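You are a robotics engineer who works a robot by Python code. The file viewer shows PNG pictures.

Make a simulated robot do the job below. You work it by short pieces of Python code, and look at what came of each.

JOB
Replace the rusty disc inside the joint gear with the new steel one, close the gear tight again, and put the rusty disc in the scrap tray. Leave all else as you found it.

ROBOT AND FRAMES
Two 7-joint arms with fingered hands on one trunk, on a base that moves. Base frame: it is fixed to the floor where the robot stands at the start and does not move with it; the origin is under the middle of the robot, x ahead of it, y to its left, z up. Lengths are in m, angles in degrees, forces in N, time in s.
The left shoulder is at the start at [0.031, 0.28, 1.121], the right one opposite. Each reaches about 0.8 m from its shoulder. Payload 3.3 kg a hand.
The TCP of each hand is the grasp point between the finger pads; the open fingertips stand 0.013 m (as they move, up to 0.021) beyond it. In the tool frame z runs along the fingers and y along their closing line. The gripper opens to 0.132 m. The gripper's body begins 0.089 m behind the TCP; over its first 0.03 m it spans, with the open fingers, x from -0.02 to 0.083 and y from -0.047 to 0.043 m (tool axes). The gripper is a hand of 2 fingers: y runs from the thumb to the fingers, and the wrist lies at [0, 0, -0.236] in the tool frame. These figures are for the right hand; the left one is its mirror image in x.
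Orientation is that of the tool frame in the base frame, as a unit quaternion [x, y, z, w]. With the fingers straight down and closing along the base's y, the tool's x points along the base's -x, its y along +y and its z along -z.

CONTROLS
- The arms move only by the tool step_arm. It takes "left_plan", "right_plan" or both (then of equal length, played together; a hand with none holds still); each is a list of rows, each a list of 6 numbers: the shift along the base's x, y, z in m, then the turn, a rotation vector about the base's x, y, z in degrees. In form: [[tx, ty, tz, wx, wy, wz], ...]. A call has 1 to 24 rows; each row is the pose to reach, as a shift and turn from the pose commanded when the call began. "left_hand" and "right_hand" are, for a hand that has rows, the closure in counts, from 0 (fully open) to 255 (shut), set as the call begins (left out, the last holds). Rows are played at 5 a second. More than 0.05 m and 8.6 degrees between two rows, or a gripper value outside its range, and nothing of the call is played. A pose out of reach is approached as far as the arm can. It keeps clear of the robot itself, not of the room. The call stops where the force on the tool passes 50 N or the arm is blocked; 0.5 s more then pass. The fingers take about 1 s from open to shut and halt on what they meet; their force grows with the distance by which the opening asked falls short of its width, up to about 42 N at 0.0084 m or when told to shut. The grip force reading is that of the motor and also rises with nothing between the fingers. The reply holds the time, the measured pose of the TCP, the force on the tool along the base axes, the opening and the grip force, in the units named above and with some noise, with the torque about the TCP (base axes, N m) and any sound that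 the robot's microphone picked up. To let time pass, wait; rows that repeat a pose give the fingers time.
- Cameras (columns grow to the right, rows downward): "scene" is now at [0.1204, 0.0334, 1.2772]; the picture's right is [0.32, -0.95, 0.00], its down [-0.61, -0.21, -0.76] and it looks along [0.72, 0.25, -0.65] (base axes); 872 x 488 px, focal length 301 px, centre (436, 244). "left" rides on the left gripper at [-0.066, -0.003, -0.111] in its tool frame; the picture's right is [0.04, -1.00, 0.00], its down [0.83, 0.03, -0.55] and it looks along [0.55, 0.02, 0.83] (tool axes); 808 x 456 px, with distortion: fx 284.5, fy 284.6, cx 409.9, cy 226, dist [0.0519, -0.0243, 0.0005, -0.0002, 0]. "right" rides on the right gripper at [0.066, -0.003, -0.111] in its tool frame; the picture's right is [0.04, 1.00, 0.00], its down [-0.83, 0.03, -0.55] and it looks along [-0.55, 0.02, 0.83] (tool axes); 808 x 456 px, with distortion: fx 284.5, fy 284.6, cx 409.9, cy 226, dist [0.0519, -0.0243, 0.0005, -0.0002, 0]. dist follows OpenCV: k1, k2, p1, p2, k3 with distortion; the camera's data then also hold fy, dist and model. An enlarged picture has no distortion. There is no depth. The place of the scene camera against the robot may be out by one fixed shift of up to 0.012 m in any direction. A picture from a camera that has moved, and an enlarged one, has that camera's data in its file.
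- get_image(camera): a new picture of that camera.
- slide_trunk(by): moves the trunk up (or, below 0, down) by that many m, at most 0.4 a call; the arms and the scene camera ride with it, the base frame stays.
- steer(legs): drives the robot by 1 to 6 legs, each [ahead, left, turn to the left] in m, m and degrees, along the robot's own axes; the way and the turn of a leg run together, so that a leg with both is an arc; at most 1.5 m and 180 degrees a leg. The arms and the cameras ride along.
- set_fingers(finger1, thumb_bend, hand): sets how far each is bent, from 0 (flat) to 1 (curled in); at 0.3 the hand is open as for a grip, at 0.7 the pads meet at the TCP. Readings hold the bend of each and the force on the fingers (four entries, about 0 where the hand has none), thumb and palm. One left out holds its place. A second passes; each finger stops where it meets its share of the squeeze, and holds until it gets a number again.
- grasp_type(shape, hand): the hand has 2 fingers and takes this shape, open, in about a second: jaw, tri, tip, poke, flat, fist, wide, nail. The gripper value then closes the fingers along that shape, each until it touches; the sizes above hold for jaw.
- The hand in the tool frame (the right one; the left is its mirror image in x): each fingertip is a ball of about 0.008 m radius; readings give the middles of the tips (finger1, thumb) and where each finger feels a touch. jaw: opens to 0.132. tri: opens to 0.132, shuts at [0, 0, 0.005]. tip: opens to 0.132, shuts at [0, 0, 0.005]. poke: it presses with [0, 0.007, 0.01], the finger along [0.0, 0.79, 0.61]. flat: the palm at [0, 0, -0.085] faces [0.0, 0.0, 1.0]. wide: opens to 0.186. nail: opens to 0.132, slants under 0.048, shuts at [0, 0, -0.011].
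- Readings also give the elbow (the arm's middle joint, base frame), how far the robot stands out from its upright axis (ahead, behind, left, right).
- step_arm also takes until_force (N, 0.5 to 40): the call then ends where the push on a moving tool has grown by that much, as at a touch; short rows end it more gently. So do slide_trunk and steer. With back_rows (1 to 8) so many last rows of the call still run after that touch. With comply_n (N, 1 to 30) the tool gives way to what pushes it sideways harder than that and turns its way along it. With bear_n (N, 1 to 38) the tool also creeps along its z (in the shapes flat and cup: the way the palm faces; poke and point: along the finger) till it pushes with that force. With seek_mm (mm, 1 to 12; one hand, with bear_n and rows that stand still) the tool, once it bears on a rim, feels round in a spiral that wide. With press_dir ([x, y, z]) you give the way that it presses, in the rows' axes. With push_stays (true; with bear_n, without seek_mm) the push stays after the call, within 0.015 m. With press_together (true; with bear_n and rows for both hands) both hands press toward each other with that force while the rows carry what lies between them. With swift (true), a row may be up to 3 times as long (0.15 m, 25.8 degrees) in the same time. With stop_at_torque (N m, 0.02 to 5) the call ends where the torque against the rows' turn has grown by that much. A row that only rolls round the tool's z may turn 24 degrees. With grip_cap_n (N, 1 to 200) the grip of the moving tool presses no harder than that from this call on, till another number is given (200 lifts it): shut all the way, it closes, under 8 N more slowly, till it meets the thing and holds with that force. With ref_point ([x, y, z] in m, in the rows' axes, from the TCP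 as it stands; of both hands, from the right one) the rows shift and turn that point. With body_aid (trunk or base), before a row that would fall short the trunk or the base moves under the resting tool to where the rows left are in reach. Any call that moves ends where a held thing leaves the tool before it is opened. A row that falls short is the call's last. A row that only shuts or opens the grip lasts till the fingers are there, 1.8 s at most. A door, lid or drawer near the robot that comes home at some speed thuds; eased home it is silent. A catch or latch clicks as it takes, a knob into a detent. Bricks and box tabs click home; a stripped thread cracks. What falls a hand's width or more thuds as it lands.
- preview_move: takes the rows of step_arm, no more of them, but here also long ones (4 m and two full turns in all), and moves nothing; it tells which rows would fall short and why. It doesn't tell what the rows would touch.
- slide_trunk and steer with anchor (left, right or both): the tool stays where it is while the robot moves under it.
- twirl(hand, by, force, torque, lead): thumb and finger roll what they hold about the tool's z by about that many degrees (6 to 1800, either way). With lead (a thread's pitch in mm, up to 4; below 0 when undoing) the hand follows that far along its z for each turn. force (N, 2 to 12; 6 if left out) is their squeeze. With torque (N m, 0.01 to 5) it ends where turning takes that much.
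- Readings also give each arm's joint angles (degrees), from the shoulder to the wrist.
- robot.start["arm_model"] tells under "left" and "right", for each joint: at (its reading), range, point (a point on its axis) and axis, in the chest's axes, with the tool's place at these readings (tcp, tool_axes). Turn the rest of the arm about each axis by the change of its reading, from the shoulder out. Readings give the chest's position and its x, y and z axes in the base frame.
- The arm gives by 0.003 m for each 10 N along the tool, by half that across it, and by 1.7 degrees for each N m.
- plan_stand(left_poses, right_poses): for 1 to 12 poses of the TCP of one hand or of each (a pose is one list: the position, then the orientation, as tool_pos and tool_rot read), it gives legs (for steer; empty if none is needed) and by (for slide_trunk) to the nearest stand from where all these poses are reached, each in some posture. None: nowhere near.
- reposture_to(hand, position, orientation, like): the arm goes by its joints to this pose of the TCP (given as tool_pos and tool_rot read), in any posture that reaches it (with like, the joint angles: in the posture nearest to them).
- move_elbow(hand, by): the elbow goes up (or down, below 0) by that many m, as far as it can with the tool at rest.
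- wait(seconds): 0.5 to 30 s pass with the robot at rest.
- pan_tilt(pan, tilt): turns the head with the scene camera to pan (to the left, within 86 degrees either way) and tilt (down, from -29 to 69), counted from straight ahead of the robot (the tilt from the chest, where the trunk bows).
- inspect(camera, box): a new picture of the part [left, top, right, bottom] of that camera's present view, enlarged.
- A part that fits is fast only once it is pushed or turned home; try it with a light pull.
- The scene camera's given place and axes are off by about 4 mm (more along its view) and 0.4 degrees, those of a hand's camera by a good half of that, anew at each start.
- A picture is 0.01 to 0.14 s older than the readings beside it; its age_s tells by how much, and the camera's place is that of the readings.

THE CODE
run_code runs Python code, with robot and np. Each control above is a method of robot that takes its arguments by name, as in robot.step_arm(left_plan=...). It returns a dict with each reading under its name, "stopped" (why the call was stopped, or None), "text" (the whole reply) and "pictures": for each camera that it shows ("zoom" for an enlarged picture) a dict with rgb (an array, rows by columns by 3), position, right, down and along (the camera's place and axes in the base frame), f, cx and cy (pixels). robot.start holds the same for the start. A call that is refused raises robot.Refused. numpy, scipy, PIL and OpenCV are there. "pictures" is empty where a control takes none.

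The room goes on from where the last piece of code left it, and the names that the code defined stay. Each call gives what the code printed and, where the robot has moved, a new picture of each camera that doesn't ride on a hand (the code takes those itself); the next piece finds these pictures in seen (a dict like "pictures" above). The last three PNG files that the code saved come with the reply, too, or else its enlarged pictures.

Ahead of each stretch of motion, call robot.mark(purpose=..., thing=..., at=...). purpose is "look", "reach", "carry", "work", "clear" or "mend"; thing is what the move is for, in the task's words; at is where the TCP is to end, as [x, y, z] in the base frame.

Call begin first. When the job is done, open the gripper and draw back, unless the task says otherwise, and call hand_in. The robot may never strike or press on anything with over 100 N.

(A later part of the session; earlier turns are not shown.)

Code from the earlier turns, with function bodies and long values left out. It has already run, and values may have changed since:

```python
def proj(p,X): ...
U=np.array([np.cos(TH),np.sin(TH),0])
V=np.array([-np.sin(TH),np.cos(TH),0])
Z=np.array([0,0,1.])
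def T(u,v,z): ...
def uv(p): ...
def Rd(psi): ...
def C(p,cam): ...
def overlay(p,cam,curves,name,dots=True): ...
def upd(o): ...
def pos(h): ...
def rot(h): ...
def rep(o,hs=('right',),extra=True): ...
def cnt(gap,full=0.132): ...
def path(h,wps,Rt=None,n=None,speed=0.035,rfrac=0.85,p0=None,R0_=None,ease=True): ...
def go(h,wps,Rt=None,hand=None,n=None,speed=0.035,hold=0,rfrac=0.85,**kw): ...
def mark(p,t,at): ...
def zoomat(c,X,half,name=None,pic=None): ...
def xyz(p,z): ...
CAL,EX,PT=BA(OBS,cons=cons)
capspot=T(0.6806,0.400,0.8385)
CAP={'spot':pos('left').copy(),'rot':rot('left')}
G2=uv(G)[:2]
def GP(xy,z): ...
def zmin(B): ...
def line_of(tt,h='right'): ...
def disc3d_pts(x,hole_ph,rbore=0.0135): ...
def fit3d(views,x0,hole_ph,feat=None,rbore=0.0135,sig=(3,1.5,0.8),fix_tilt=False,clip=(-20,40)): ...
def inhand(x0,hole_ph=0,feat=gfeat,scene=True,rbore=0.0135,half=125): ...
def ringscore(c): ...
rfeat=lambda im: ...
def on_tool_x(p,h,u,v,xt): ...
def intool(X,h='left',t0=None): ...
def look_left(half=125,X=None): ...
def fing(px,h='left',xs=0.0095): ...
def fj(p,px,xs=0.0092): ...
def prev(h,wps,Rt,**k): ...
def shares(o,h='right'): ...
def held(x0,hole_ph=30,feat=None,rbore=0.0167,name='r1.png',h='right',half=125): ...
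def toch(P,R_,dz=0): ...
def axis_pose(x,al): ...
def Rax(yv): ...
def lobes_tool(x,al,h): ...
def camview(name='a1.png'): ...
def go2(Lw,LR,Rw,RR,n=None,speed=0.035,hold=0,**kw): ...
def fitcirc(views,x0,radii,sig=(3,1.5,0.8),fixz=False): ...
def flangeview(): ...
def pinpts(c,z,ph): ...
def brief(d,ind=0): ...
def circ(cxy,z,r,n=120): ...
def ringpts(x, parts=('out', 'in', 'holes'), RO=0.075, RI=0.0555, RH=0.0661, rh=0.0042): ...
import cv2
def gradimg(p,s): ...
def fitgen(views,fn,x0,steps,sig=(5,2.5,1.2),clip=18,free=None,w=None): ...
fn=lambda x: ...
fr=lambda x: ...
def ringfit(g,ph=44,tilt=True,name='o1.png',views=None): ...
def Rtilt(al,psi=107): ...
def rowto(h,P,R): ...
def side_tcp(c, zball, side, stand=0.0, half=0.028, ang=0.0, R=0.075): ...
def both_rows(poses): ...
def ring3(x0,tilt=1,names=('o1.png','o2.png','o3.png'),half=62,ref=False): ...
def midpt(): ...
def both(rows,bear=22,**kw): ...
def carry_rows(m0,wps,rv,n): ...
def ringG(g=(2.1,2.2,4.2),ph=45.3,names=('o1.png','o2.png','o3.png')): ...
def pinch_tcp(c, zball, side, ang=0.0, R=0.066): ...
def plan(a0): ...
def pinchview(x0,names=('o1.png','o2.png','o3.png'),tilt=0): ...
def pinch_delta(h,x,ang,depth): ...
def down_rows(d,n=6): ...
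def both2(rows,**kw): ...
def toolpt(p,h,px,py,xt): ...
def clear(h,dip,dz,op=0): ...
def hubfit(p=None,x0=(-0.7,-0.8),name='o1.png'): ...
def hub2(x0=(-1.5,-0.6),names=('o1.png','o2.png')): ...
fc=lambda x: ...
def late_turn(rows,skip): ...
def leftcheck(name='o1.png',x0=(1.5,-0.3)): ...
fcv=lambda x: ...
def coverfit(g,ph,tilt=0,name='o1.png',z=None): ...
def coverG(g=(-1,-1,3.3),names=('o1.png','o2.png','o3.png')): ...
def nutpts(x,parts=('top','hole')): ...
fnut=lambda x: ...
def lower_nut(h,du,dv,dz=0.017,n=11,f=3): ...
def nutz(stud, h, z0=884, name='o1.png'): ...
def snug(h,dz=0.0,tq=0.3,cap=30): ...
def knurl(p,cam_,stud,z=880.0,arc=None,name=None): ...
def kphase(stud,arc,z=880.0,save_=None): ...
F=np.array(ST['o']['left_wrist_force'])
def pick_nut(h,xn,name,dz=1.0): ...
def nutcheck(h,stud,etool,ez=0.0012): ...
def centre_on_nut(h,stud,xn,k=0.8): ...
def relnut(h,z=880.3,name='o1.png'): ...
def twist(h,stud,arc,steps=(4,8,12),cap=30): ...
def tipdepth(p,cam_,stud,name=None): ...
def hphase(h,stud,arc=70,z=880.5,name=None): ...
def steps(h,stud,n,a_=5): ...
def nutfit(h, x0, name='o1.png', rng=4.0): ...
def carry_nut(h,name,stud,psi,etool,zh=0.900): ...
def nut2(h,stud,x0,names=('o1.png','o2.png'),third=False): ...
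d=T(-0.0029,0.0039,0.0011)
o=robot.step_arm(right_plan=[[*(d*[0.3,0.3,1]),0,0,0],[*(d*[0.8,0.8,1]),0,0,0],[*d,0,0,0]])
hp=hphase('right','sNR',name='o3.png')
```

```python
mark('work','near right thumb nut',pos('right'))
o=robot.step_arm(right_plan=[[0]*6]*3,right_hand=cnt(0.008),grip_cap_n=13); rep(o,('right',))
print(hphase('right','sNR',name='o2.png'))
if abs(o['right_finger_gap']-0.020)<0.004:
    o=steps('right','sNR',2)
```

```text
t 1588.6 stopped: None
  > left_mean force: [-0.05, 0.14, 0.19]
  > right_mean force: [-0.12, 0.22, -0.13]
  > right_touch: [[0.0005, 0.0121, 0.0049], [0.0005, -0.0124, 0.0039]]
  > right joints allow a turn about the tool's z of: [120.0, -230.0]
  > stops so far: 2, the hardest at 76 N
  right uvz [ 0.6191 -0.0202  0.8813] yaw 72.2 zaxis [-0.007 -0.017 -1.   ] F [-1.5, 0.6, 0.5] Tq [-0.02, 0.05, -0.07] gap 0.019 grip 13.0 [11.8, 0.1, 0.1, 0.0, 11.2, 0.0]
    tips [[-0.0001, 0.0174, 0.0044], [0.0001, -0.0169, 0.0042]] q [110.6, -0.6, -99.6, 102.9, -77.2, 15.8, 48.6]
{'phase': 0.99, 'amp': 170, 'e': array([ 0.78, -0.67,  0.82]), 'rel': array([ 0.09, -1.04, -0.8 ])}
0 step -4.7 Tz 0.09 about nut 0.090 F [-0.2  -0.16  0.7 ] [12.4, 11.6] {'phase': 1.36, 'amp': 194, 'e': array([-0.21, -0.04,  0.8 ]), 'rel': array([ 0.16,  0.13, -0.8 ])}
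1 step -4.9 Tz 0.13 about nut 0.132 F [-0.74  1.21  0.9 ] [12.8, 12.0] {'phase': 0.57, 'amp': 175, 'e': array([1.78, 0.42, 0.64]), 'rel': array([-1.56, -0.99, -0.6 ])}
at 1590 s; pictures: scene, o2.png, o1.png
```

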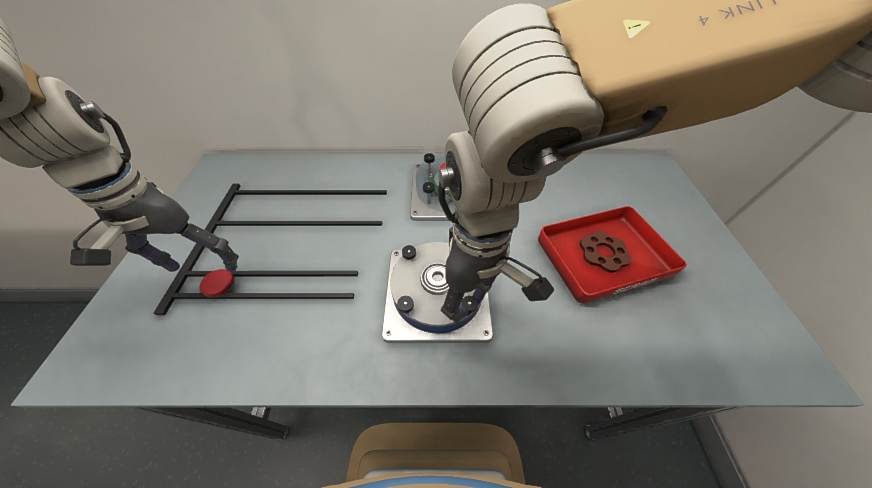

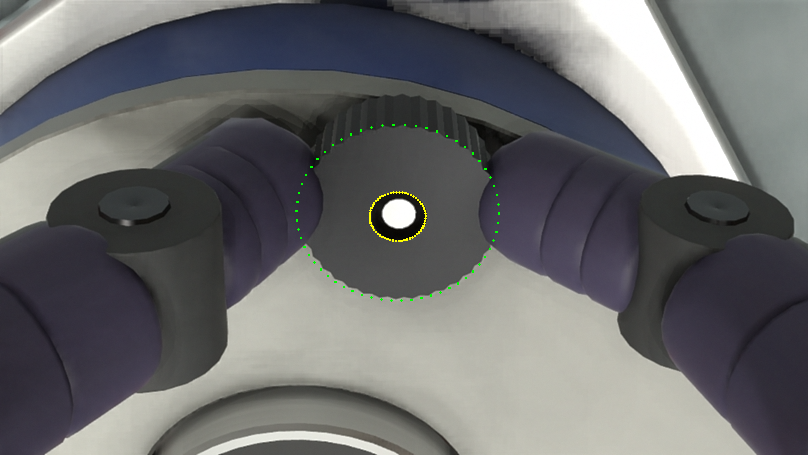

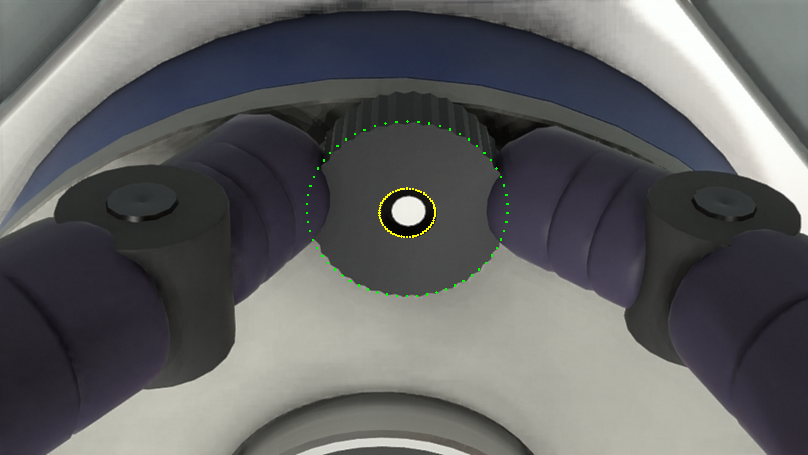

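```python
o=steps('right','sNR',1); rep(o,('right',))
```

```text
0 step -4.9 Tz 0.08 about nut 0.077 F [-0.96 -1.7   0.21] [12.5, 10.7] {'phase': 1.14, 'amp': 185, 'e': array([-2.7 ,  1.83,  1.04]), 'rel': array([ 0.84,  3.13, -1.1 ])}
t 1590.7 stopped: None
  > left_mean force: [-0.22, -0.02, -0.13]
  > right_mean force: [-0.96, -1.7, 0.21]
  > right_touch: [[-0.0015, 0.0111, 0.0052], [-0.0019, -0.0123, 0.0042]]
  > right joints allow a turn about the tool's z of: [110.0, -250.0]
  > stops so far: 2, the hardest at 76 N
  right uvz [ 0.6185 -0.0238  0.8816] yaw 57.6 zaxis [-0.017 -0.016 -1.   ] F [-1.5, -2.2, -0.2] Tq [-0.01, 0.06, 0.08] gap 0.019 grip 12.8 [12.5, 0.0, 0.0, 0.0, 10.7, 0.0]
    tips [[-0.0001, 0.0174, 0.0044], [0.0001, -0.0169, 0.0042]] q [114.7, -1.3, -105.0, 103.4, -70.4, 19.0, 64.3]
at 1591 s; pictures: scene, o1.png
```

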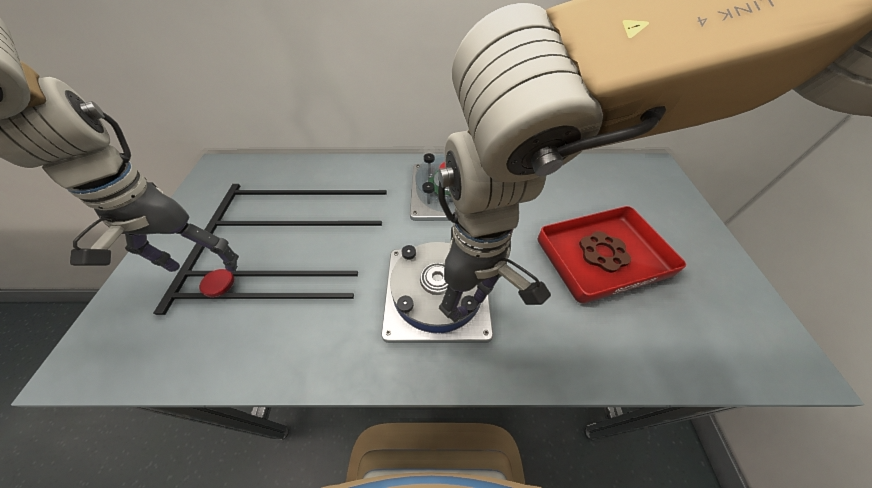

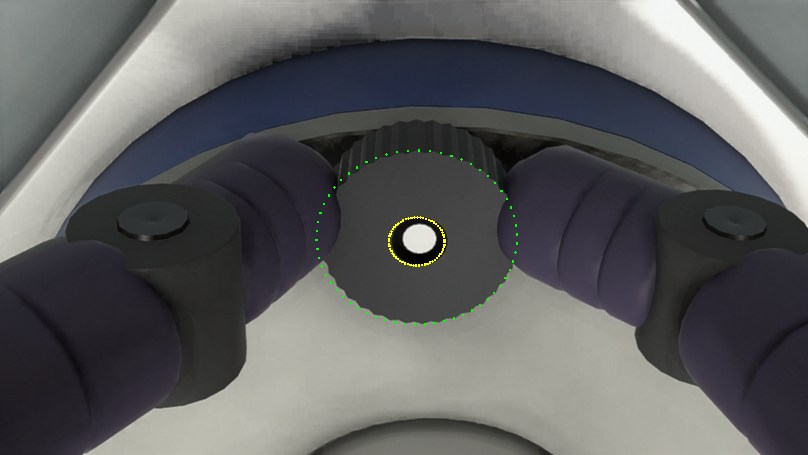

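```python
d=T(0.0005,0.0019,0.0)
o=robot.step_arm(right_plan=[[*(d*0.7),0,0,-1.5],[*d,0,0,-4],[*d,0,0,-4]],grip_cap_n=15); rep(o,('right',))
hp=hphase('right','sNR',name='o1.png'); print(hp)
F=np.array(o['right_mean force']); print('about nut',o['right_torque'][2]-np.cross(T(*hp['rel'])/1000,F)[2])
```

```text
t 1591.4 stopped: None
  > right_touch: [[-0.0012, 0.0112, 0.0052], [-0.0022, -0.0125, 0.0046]]
  > right joints allow a turn about the tool's z of: [100.0, -250.0]
  > stops so far: 2, the hardest at 76 N
  right uvz [ 0.6182 -0.0232  0.8818] yaw 53.7 zaxis [-0.014 -0.015 -1.   ] F [-1.3, -5.4, 0.5] Tq [-0.01, 0.02, 0.08] gap 0.0185 grip 14.9 [13.9, 0.0, 0.0, 0.0, 13.6, 0.0]
    tips [[0.0, 0.0161, 0.0057], [-0.0003, -0.0178, 0.0043]] q [114.3, -1.3, -104.4, 103.4, -71.0, 18.7, 68.2]
{'phase': 0.24, 'amp': 195, 'e': array([0.15, 2.15, 1.3 ]), 'rel': array([-1.42,  1.62, -1.3 ])}
Traceback (most recent call last):
  File "code311", line 4, in <module>
    F=np.array(o['right_mean force']); print('about nut',o['right_torque'][2]-np.cross(T(*hp['rel'])/1000,F)[2])
               ~^^^^^^^^^^^^^^^^^^^^
KeyError: 'right_mean force'
at 1591 s; pictures: scene, o1.png
```

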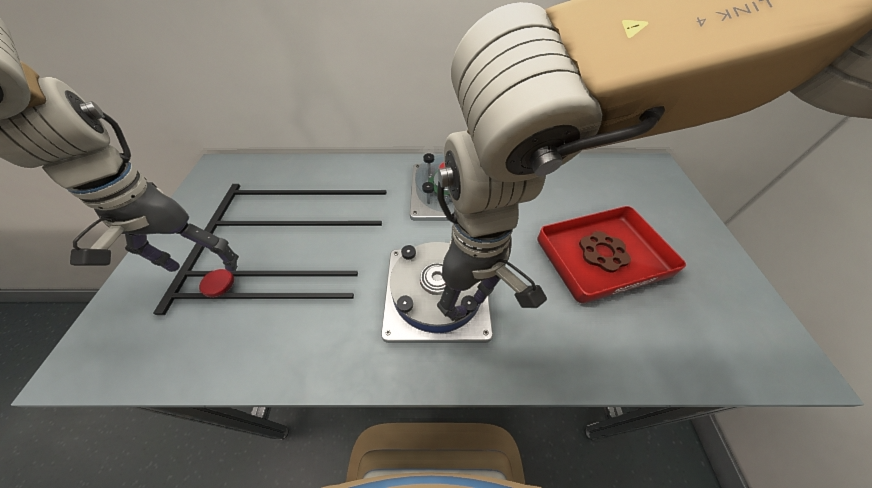

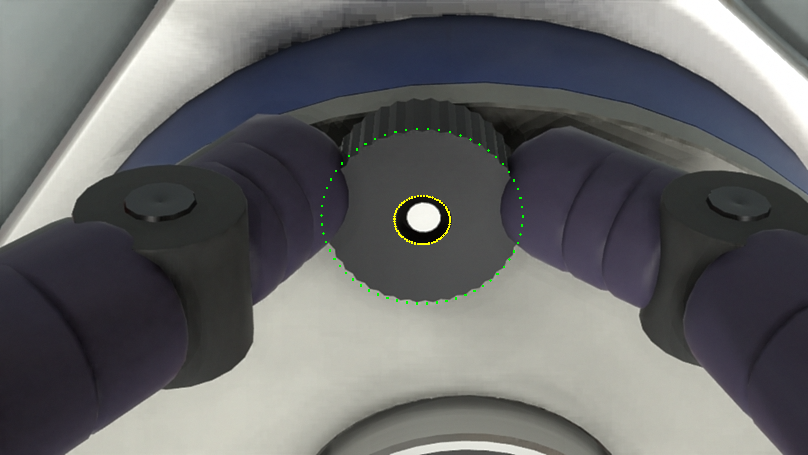

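```python
o=steps('right','sNR',1); rep(o,('right',))
```

```text
0 step -5.1 Tz 0.14 about nut 0.145 F [-2.63 -6.    0.07] [15.2, 13.9] {'phase': 0.55, 'amp': 198, 'e': array([-1.19, -0.4 ,  0.78]), 'rel': array([ 1.21,  0.27, -0.8 ])}
t 1592.1 stopped: None
  > left_mean force: [0.06, 0.05, -0.02]
  > right_mean force: [-2.63, -6.0, 0.07]
  > right_touch: [[-0.0019, 0.0107, 0.0048], [-0.0008, -0.0128, 0.0044]]
  > right joints allow a turn about the tool's z of: [100.0, -260.0]
  > stops so far: 2, the hardest at 76 N
  right uvz [ 0.6172 -0.0207  0.8813] yaw 48.7 zaxis [-0.013 -0.012 -1.   ] F [-1.9, -6.0, -0.6] Tq [-0.01, 0.01, 0.14] gap 0.0185 grip 14.9 [15.2, 0.0, 0.1, 0.0, 13.9, 0.1]
    tips [[0.0, 0.0161, 0.0057], [-0.0003, -0.0178, 0.0043]] q [116.3, -1.6, -106.8, 104.0, -67.7, 19.7, 74.4]
at 1592 s; pictures: scene, o1.png
```

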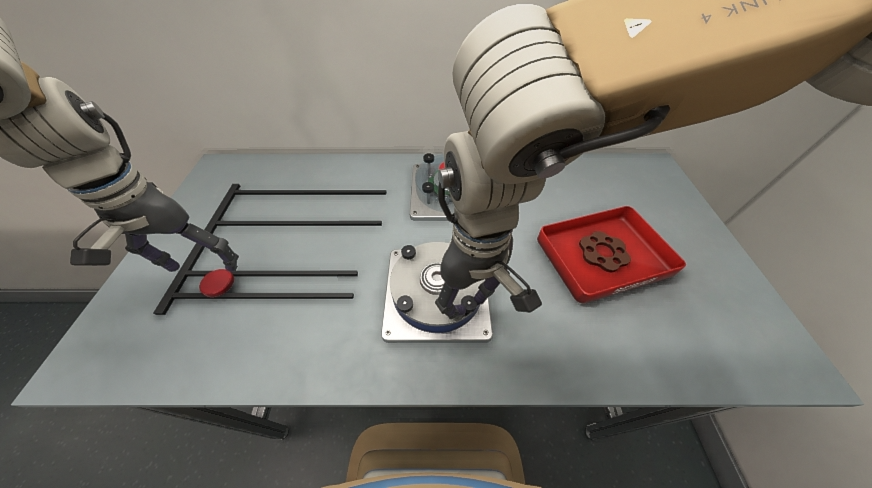

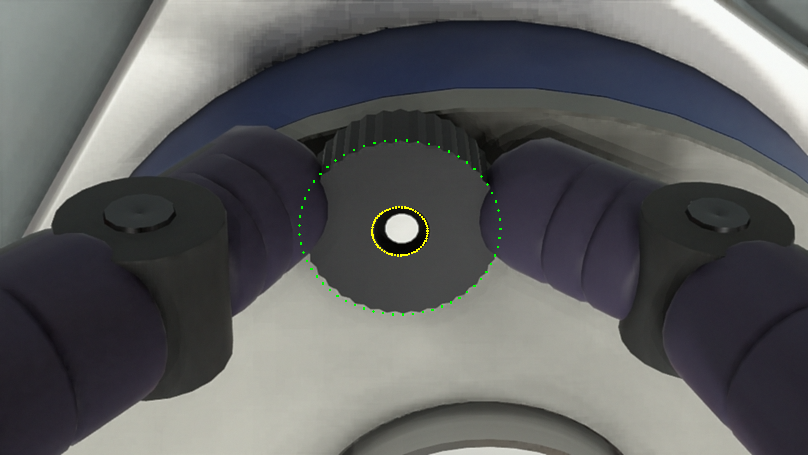

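```python
pl=zoomat('left',T(0.678,0.399,0.838),100)
pc=zoomat('scene',T(0.678,0.399,0.838),32)
x,cv=fitcirc([(pl,'left'),(pc,'scene')],[677,399.4,838.],[(0.0247,-0.001),(0.025,-0.008)]); print(x, x-uv(pos('left'))*1000)
overlay(pl,'left',cv,'o1.png'); overlay(pc,'scene',cv,'o2.png')
print(CAP, capspot)
```

```text
[676.8455 398.8963 839.6759] [ -1.7333   3.4128 -46.5241]
{'spot': array([0.5353, 0.5806, 0.8372]), 'rot': Rotation.from_matrix(array([[ 0.9573,  0.2889,  0.0043],
                            [ 0.289 , -0.9573, -0.0014],
                            [ 0.0037,  0.0026, -1.    ]]))} [0.5339 0.5815 0.8385]
at 1592 s; pictures: o1.png, o2.png
```

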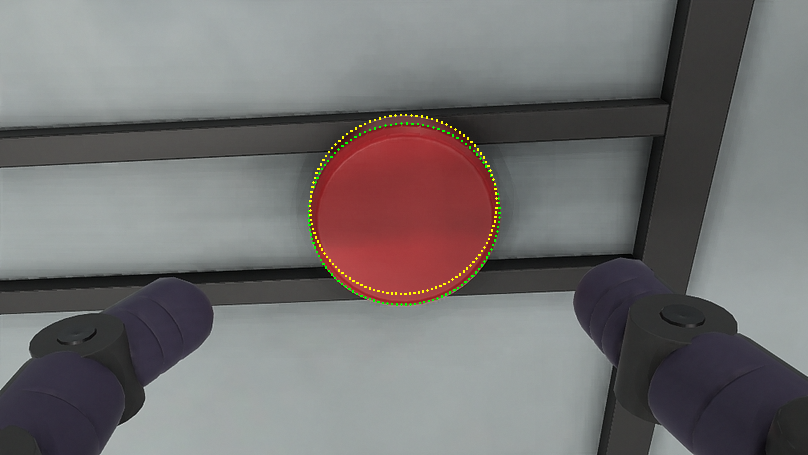

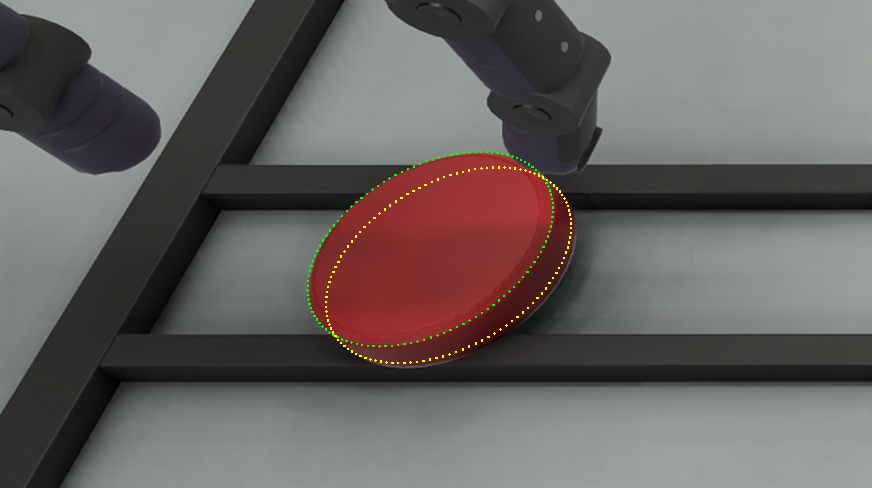

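```python
from scipy.spatial import ConvexHull
def redmask(p,seed=None):
    a=np.asarray(p['rgb']).astype(float); m=((a[...,0]-np.maximum(a[...,1],a[...,2]))>0.22*a[...,0]+6).astype(np.uint8)
    n,lab,st,ce=cv2.connectedComponentsWithStats(m)
    if seed is None: k=1+np.argmax(st[1:,4])
    else: k=lab[int(seed[1]),int(seed[0])]
    return (lab==k).astype(np.uint8)
def capcurves(x,r=25.,h=8.,b=1.5):
    th=np.linspace(0,2*np.pi,120,endpoint=False);D=np.cos(th)[:,None]*U+np.sin(th)[:,None]*V
    c=T(*(np.array(x[:3])/1000))
    return [c+D*(r-b)/1000,c-Z*b/1000+D*r/1000,c-Z*h/1000+D*r/1000]
def capfit(views,x0,free=(0,1,2),r=25.,h=8.,skip=None):
    ang=np.radians(np.arange(0,360,10)); Dn=np.c_[np.cos(ang),np.sin(ang)]
    obs=[]
    for p,c_ in views:
        m=redmask(p); pts=np.argwhere(m)[:,::-1]+0.5
        obs.append((C(p,c_),(pts@Dn.T).max(0)+0.5))
    x0=np.r_[x0,r,h].astype(float)
    def res(y):
        x=x0.copy(); x[list(free)]=y; out=[]
        for q,s in obs:
            px=proj(q,np.vstack(capcurves(x,x[3],x[4]))); sc=np.linalg.norm(np.array(q['position'])-T(*(x[:3]/1000)))*1000/q['f']
            out.append(((px@Dn.T).max(0)-s)*sc)
        return np.concatenate(out)
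    from scipy.optimize import least_squares
    r_=least_squares(res,x0[list(free)],loss='soft_l1',f_scale=0.2); x=x0.copy(); x[list(free)]=r_.x
    print('cap',x.round(2),'rms %.2f'%np.sqrt(np.mean(r_.fun**2)))
    return x
x=capfit([(pl,'left'),(pc,'scene')],[677,399,839.],free=(0,1,2,3,4))
overlay(pl,'left',capcurves(x,x[3],x[4]),'o1.png'); overlay(pc,'scene',capcurves(x,x[3],x[4]),'o2.png')
xl=capfit([(pl,'left')],[677,399,x[2]],free=(0,1),r=x[3],h=x[4]); xs=capfit([(pc,'scene')],[677,399,x[2]],free=(0,1),r=x[3],h=x[4])
XC=x
```

```text
cap [677.04 398.99 840.09  24.96  10.48] rms 0.22
cap [677.19 398.96 840.09  24.96  10.48] rms 0.15
cap [676.93 398.97 840.09  24.96  10.48] rms 0.22
at 1592 s; pictures: o1.png, o2.png
```

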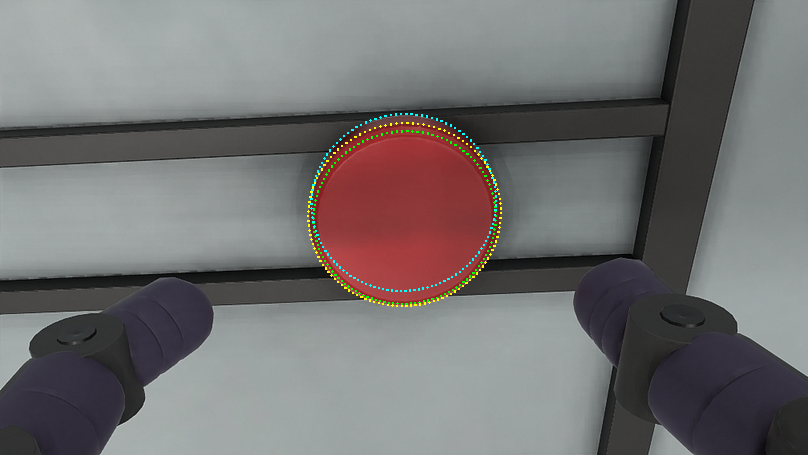

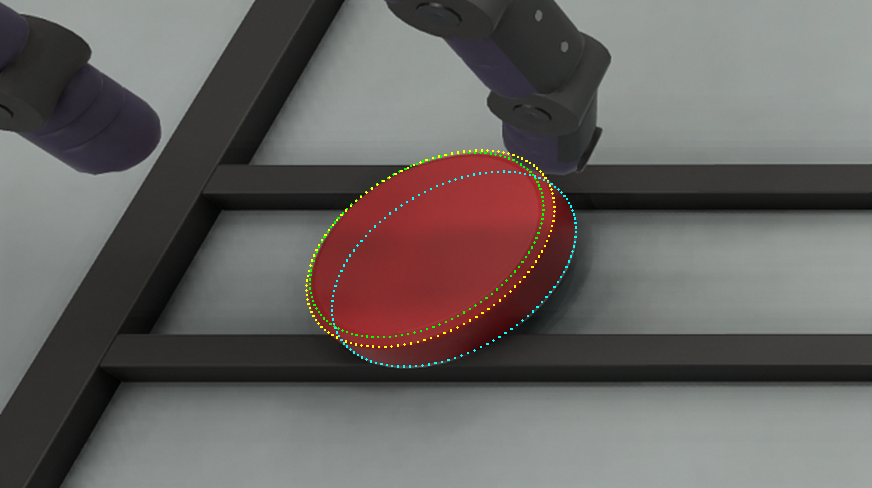

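```python
p=uv(pos('right'))
mark('clear','near right thumb nut',T(0.56,-0.20,0.96))
rows=[[0]*6]*2+path('right',[T(p[0],p[1],0.900),T(p[0]-0.004,p[1]-0.012,0.920)],None,n=3)
o=robot.step_arm(right_plan=rows,right_hand=cnt(0.038)); rep(o,('right',),False)
t=uv(pos('left'))
mark('reach','red cap',T(0.677,0.399,0.8387))
rr=path('right',[T(0.595,-0.10,0.945),T(0.56,-0.21,0.96)],Rd(90),n=10)
ll=down_rows(T(0.6772-t[0],0.3990-t[1],0.8390-t[2]),10)
o=robot.step_arm(left_plan=ll,right_plan=rr,left_hand=cnt(0.064),right_hand=cnt(0.06)); rep(o,('left','right'))
pl=zoomat('left',pos('left'),130)
x=capfit([(pl,'left')],[677,399,XC[2]],free=(0,1),r=XC[3],h=XC[4]); overlay(pl,'left',capcurves(x,x[3],x[4]),'o1.png')
print(x[:3]-uv(pos('left'))*1000)
```

```text
t 1595.2 stopped: None
  > right joints allow a turn about the tool's z of: [100.0, -260.0]
  > stops so far: 2, the hardest at 76 N
  right uvz [ 0.6147 -0.0314  0.9205] yaw 48.7 zaxis [-0.013 -0.012 -1.   ] F [-0.4, -0.5, 0.1] Tq [-0.02, 0.0, 0.01] gap 0.0387 grip 0.0 [0.1, 0.0, 0.1, 0.0, 0.0, 0.1]
t 1597.8 stopped: None
  > left joints allow a turn about the tool's z of: [230.0, -120.0]
  > right joints allow a turn about the tool's z of: [140.0, -200.0]
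  > stops so far: 2, the hardest at 76 N
  left uvz [0.6776 0.3995 0.8385] yaw -163.0 zaxis [-0.005 -0.007 -1.   ] F [-0.3, -0.6, 0.5] Tq [-0.01, 0.01, -0.03] gap 0.0643 grip 0.1 [0.0, 0.0, 0.1, 0.0, 0.1, 0.0]
    tips [[-0.0004, 0.0399, 0.0055], [-0.0006, -0.0412, 0.0047]] q [117.3, 49.2, -126.7, 105.6, -68.9, 11.0, 53.1]
  right uvz [ 0.5573 -0.209   0.9581] yaw 89.7 zaxis [ 0.  0. -1.] F [-0.4, 0.4, -0.2] Tq [-0.02, 0.0, 0.01] gap 0.0597 grip 0.1 [0.0, 0.0, 0.1, 0.0, 0.0, 0.1]
    tips [[0.0001, 0.0372, 0.0052], [0.0003, -0.0389, 0.0036]] q [137.3, 39.0, -107.2, 142.5, -69.4, 30.0, 31.4]
cap [677.05 399.6  840.09  24.96  10.48] rms 0.18
[-0.5738  0.0604  1.5861]
at 1598 s; pictures: scene, o1.png
```

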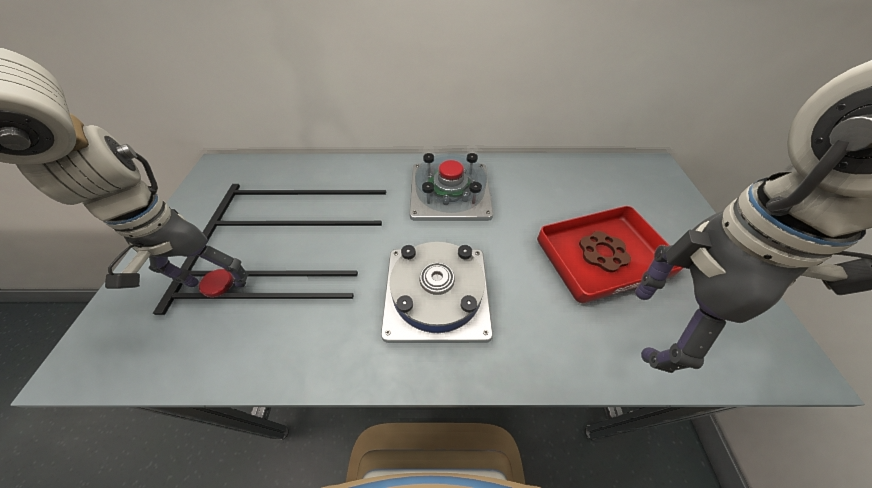

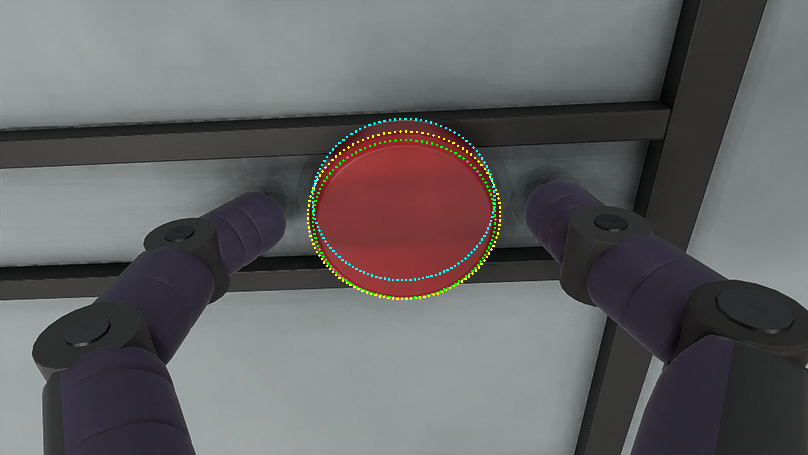

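```python
o=robot.step_arm(left_plan=[[0]*6]*3,left_hand=cnt(0.030),grip_cap_n=16); rep(o,('left',))
pl=zoomat('left',pos('left'),130)
x=capfit([(pl,'left')],[677,399,XC[2]],free=(0,1),r=XC[3],h=XC[4]); overlay(pl,'left',capcurves(x,x[3],x[4]),'o1.png')
ECAP=rot('left').inv().apply(T(*(x[:3]-uv(pos('left'))*1000))); print('cap in tool',ECAP)
ph=zoomat('scene',GP(np.zeros(2),0.8785) if False else T(G2[0],G2[1],0.8785),24)
xh,cv=fitcirc([(ph,'scene')],[G2[0]*1000,G2[1]*1000,878.5],[(0.009,0.0)],fixz=True); print('hub',xh,xh[:2]-G2*1000)
overlay(ph,'scene',cv,'o2.png')
pg=zoomat('scene',T(G2[0],G2[1],0.86),60,'o3.png')
```

```text
t 1599.2 stopped: None
  > left_mean force: [-0.17, 0.2, 0.09]
  > left_touch: [[0.0002, 0.0251, 0.0056], [0.0003, -0.0247, 0.0045]]
  > right_mean force: [-0.19, 0.0, -0.18]
  > left joints allow a turn about the tool's z of: [230.0, -120.0]
  > stops so far: 2, the hardest at 76 N
  left uvz [0.6774 0.3995 0.8385] yaw -163.0 zaxis [-0.005 -0.007 -1.   ] F [-0.2, -0.2, 0.6] Tq [0.0, -0.01, 0.02] gap 0.0451 grip 16.0 [15.2, 0.1, 0.0, 0.1, 15.0, 0.0]
    tips [[-0.0005, 0.0292, 0.0046], [-0.0003, -0.0302, 0.0034]] q [117.3, 49.2, -126.8, 105.7, -68.9, 11.0, 53.1]
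cap [677.53 399.24 840.09  24.96  10.48] rms 0.19
cap in tool [ 0.115   0.279  -1.5847]
hub [665.8406  25.9844 878.5   ] [-0.4994 -0.2103]
at 1599 s; pictures: scene, o1.png, o2.png, o3.png
```

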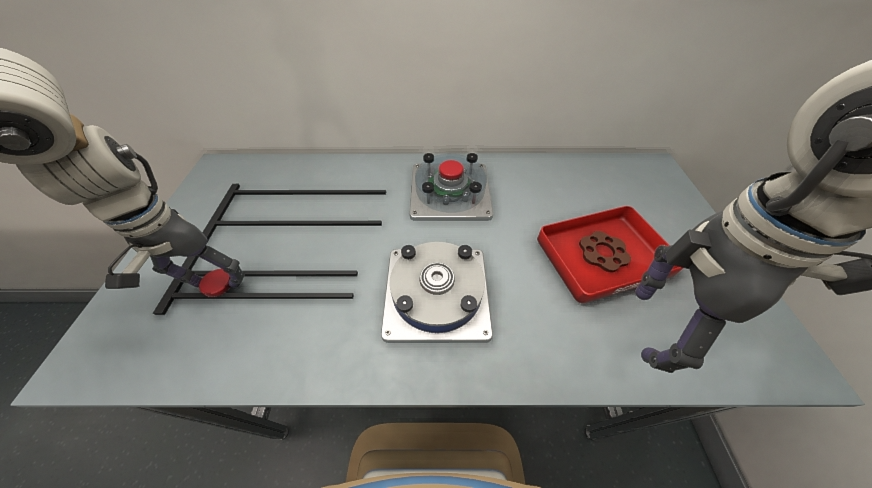

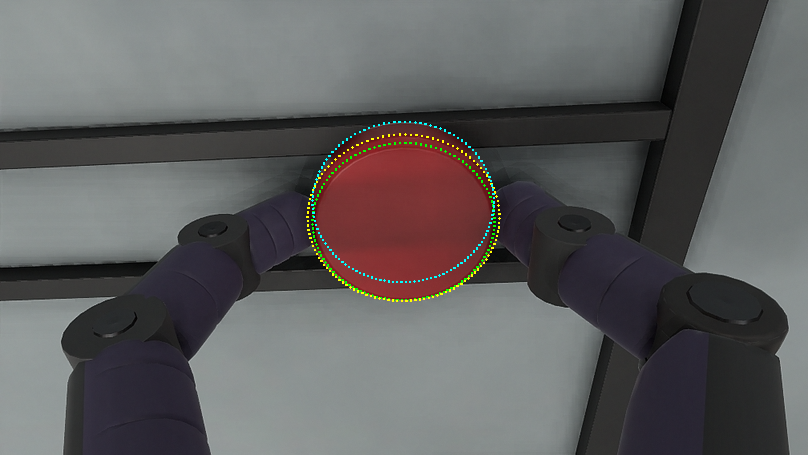

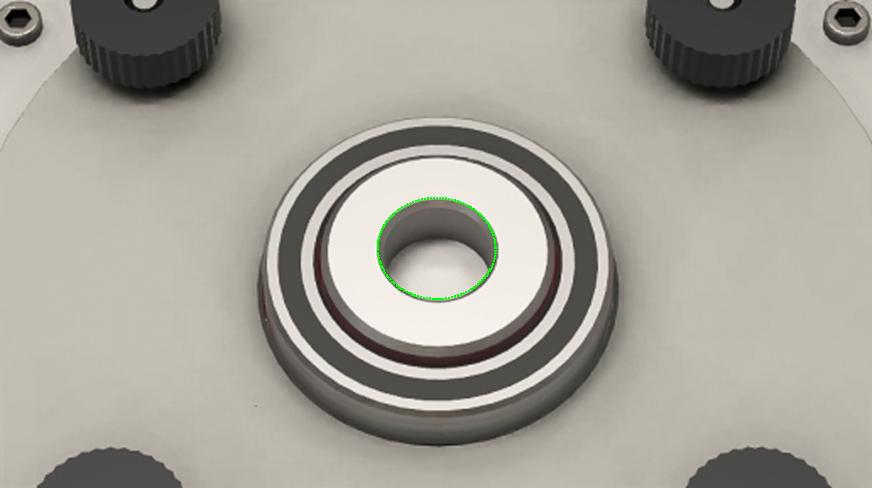

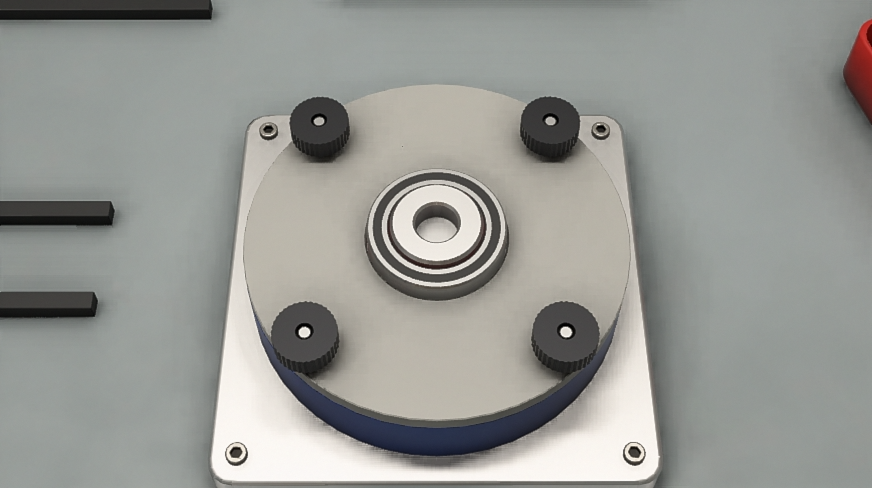

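```python
t=uv(pos('left')); HUB=np.array([0.6661,0.0260])
mark('carry','red cap',T(HUB[0],HUB[1],0.886))
o=go('left',[T(t[0],t[1],t[2]+0.018),T(t[0]-0.001,t[1]-0.03,0.890),T(0.670,0.20,0.925),T(0.667,0.07,0.918),T(HUB[0],HUB[1],0.906)],Rd(197),speed=0.032)
t=uv(pos('left'))*1000
pl=zoomat('left',pos('left'),130); pc=zoomat('scene',pos('left')-Z*0.012,30)
x=capfit([(pl,'left'),(pc,'scene')],t+[0,0,1.6],free=(0,1,2),r=XC[3],h=XC[4])
print('rel tcp',x[:3]-t,'vs hub',x[:2]-HUB*1000)
hb=[circ(HUB-G2,0.8785,0.009,60),circ(HUB-G2,0.8668,0.0275,90)]
overlay(pl,'left',capcurves(x,x[3],x[4])[1:]+hb,'o1.png'); overlay(pc,'scene',capcurves(x,x[3],x[4])[1:]+hb,'o2.png')
pr=zoomat('right',pos('left')-Z*0.015,40,'o3.png')
```

```text
t 1603.1 stopped: None
  > left_touch: [[0.0011, 0.0253, 0.0049], [0.0007, -0.0255, 0.004]]
  > left joints allow a turn about the tool's z of: [20.0, -80.0]
  > stops so far: 2, the hardest at 76 N
  left uvz [0.666  0.0242 0.9061] yaw -163.0 zaxis [ 0.001  0.008 -1.   ] F [-0.1, 0.1, -0.5] Tq [0.0, 0.02, 0.0] gap 0.0451 grip 15.9 [14.7, 0.0, 0.1, 0.0, 14.7, 0.1]
    tips [[-0.0005, 0.0292, 0.0046], [-0.0003, -0.0302, 0.0034]] q [118.6, -13.7, -109.3, 78.7, -69.9, 29.6, 93.2]
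cap [662.09  24.91 910.83  24.96  10.48] rms 2.08
rel tcp [-3.8997  0.6674  4.7257] vs hub [-4.0112 -1.0895]
at 1603 s; pictures: scene, o1.png, o2.png, o3.png
```

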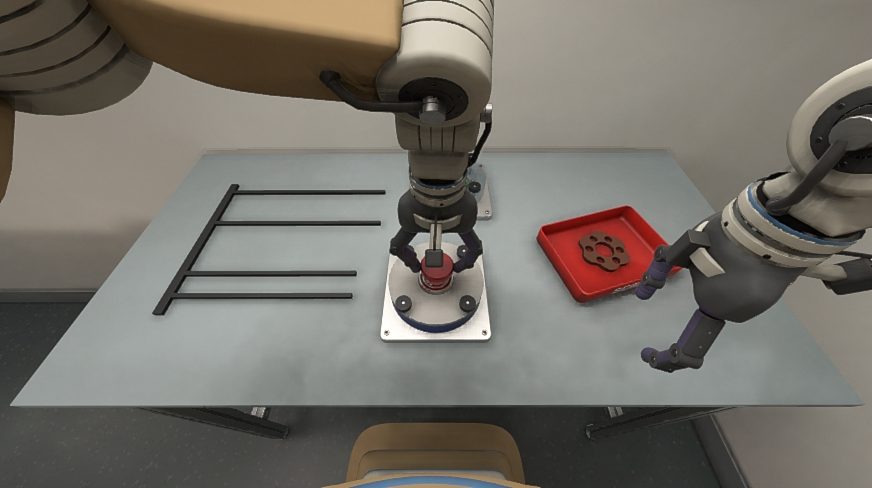

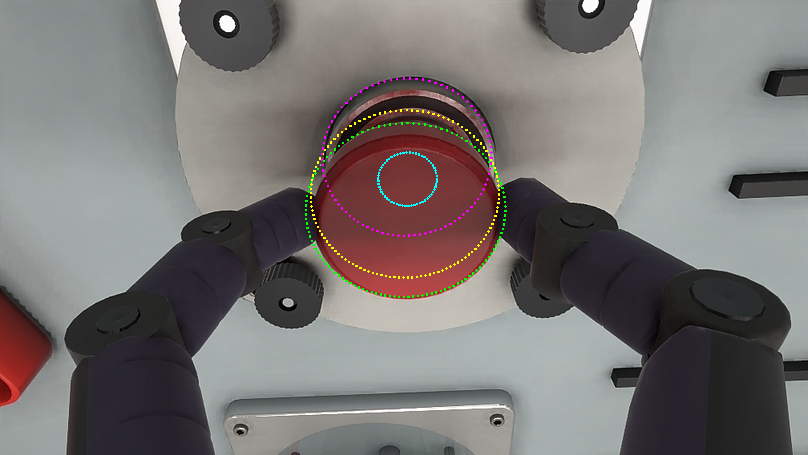

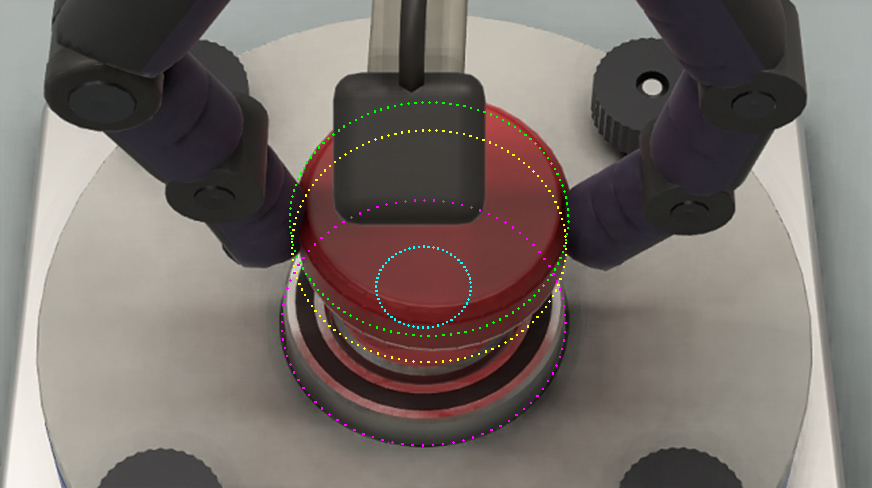

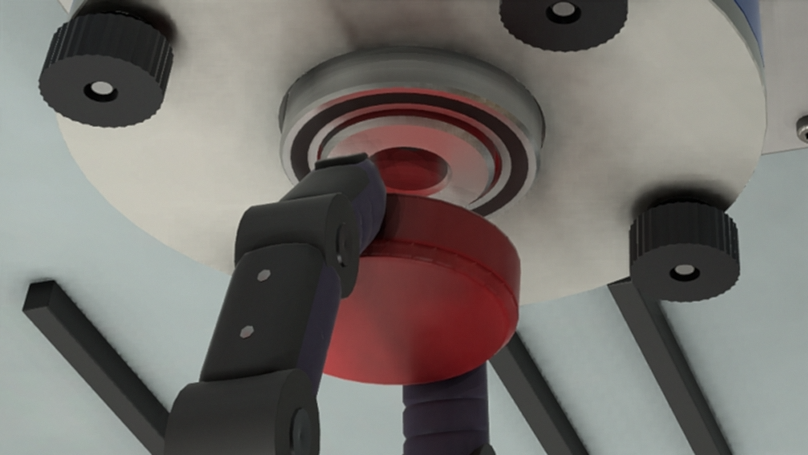

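```python
pl=zoomat('left',pos('left'),70,'o1.png'); pc=zoomat('scene',pos('left')-Z*0.012,22,'o2.png'); pr=zoomat('right',pos('left')-Z*0.010,40,'o3.png')
```

```text
at 1603 s; pictures: o1.png, o2.png, o3.png
```

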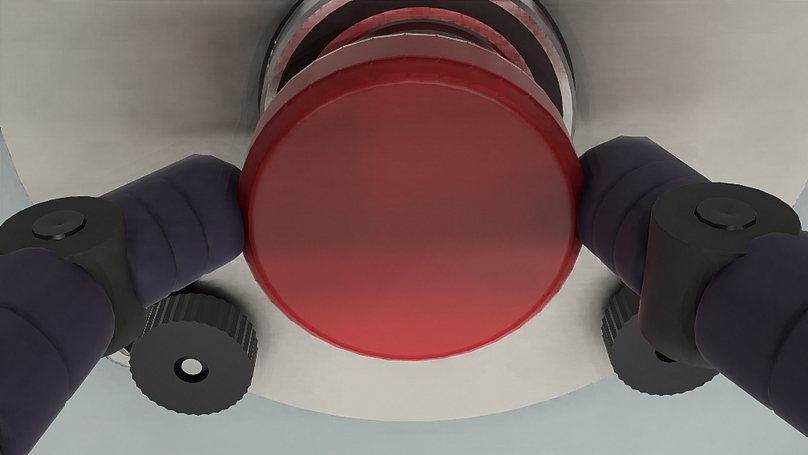

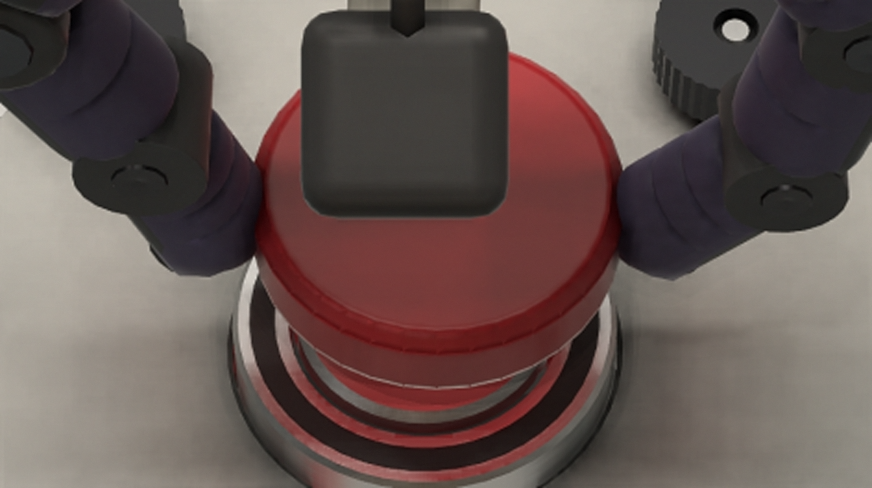

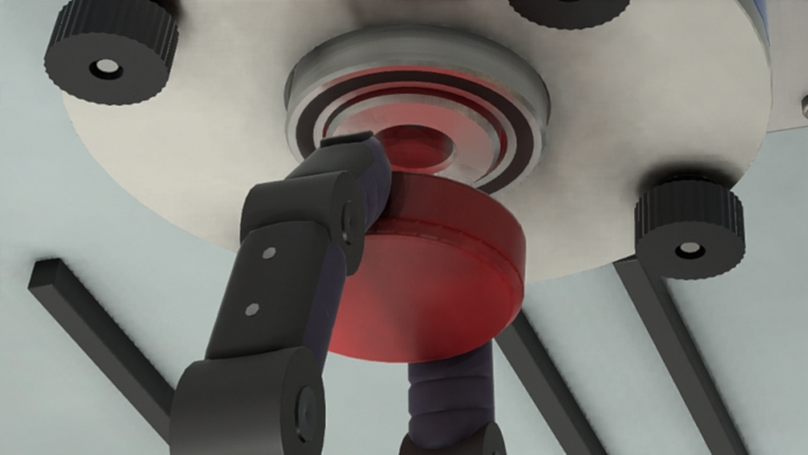

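```python
def capfn(x):
    # x: u,v,z top (mm), tilt about u, tilt about v (deg)
    Rr=Rotation.from_rotvec(np.radians(x[3])*U+np.radians(x[4])*V) if 'Rotation' in globals() else type(rot('left')).from_rotvec(np.radians(x[3])*U+np.radians(x[4])*V)
    th=np.linspace(0,2*np.pi,120,endpoint=False);D=np.cos(th)[:,None]*U+np.sin(th)[:,None]*V
    c=T(*(np.array(x[:3])/1000))
    return [c+Rr.apply(D*0.023),c+Rr.apply(D*0.025-Z*0.002),c+Rr.apply(D*0.025-Z*0.0103)]
t=uv(pos('left'))*1000
x0=np.r_[t+[0,0,1.6],0,0]
vs=[(pl,'left'),(pc,'scene'),(pr,'right')]
x=fitgen(vs,capfn,x0,[.6,.6,.6,1,1],sig=(5,3,1.5),clip=5); print(x,x[:3]-t,x[:2]-HUB*1000)
for (p_,c_),n_ in zip(vs,('o1.png','o2.png','o3.png')):
    xi=fitgen([(p_,c_)],capfn,x,[.4,.4,0,0,0],sig=(3,1.5),clip=5)
    bf=lambda y:[circ(np.array(y[:2])/1000-G2,y[2]/1000,r_,120) for r_ in (0.0232,0.0208)]
    print(c_,'cap',xi[:2]-HUB*1000)
    overlay(p_,c_,capfn(x)+[circ(HUB-G2,0.8785,0.009,60),circ(HUB-G2,0.8668,0.0275,90)],n_)
```

```text
[665.9661  24.6063 908.6434   1.3477   1.3242] [-0.0224  0.3632  2.5434] [-0.1339 -1.3937]
left cap [-0.4638 -1.1519]
scene cap [-0.1523 -1.4363]
right cap [ 0.7172 -1.0497]
at 1603 s; pictures: o1.png, o2.png, o3.png
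```

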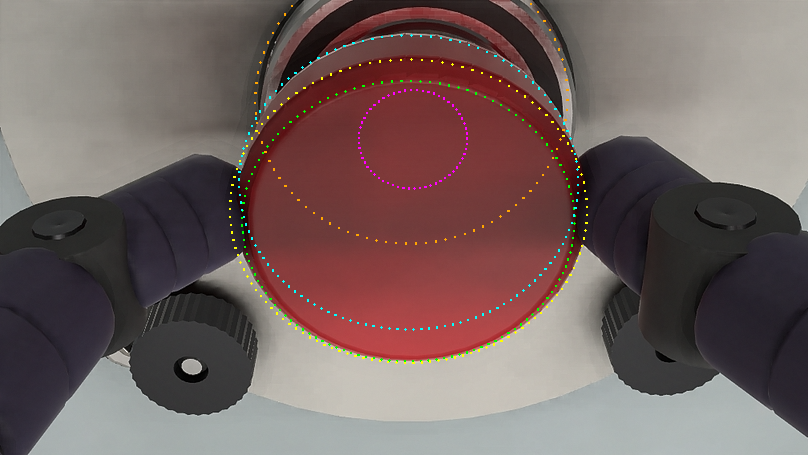

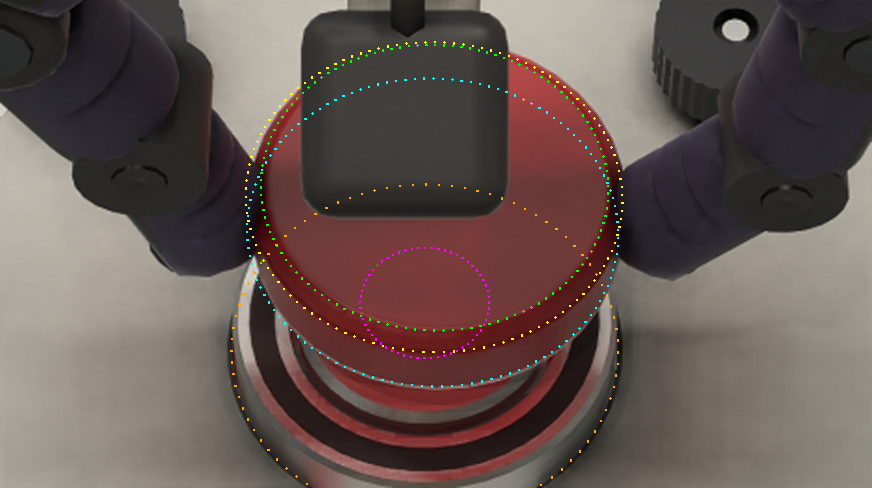

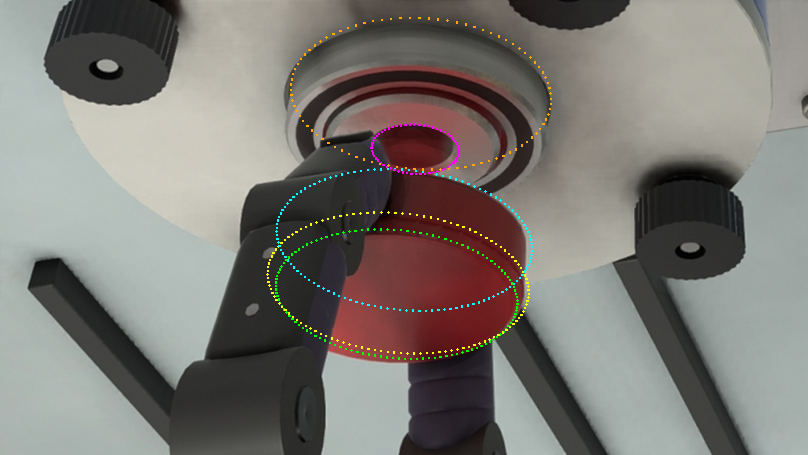

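```python
o=lower_nut('left',0.0,0.0013,dz=0.011,n=6,f=3)
t=uv(pos('left'))*1000
pl=zoomat('left',pos('left'),80); pc=zoomat('scene',pos('left')-Z*0.010,22); pr=zoomat('right',pos('left')-Z*0.010,40)
def capfn2(x):
    th=np.linspace(0,2*np.pi,120,endpoint=False);D=np.cos(th)[:,None]*U+np.sin(th)[:,None]*V
    c=T(*(np.array(x[:3])/1000))
    return [c+D*0.0225,c+D*0.0245-Z*0.002,c+D*0.0245-Z*0.0103]
vs=[(pl,'left'),(pc,'scene'),(pr,'right')]
x=fitgen(vs,capfn2,t+[0,0,2],[.6,.6,.6],sig=(5,3,1.5),clip=5); print(x,x[:3]-t,x[:2]-HUB*1000)
for (p_,c_),n_ in zip(vs,('o1.png','o2.png','o3.png')):
    xi=fitgen([(p_,c_)],capfn2,x,[.4,.4,0],sig=(3,1.5),clip=5)
    print(c_,'cap',xi[:2]-HUB*1000)
    overlay(p_,c_,capfn2(x)[1:]+[circ(HUB-G2,0.8668,0.0275,90)],n_)
```

```text
t 1605.2 stopped: None
  > left_touch: [[0.0009, 0.0246, 0.0046], [0.0005, -0.0251, 0.0039]]
  > left joints allow a turn about the tool's z of: [30.0, -80.0]
  > stops so far: 2, the hardest at 76 N
  left uvz [0.6673 0.0267 0.8954] yaw -163.0 zaxis [ 0.001  0.004 -1.   ] F [0.3, 0.7, -0.8] Tq [-0.01, 0.04, 0.0] gap 0.0451 grip 16.4 [14.7, 0.1, 0.0, 0.1, 14.7, 0.0]
    tips [[-0.0005, 0.0292, 0.0046], [-0.0003, -0.0302, 0.0034]] q [117.1, -13.2, -109.8, 79.5, -69.3, 27.9, 93.4]
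[666.717   26.6431 898.7919] [-0.5391 -0.0358  3.3919] [0.617  0.6431]
left cap [0.7433 0.1326]
scene cap [0.2445 0.7564]
right cap [1.1038 1.4823]
at 1605 s; pictures: scene, o1.png, o2.png, o3.png
```

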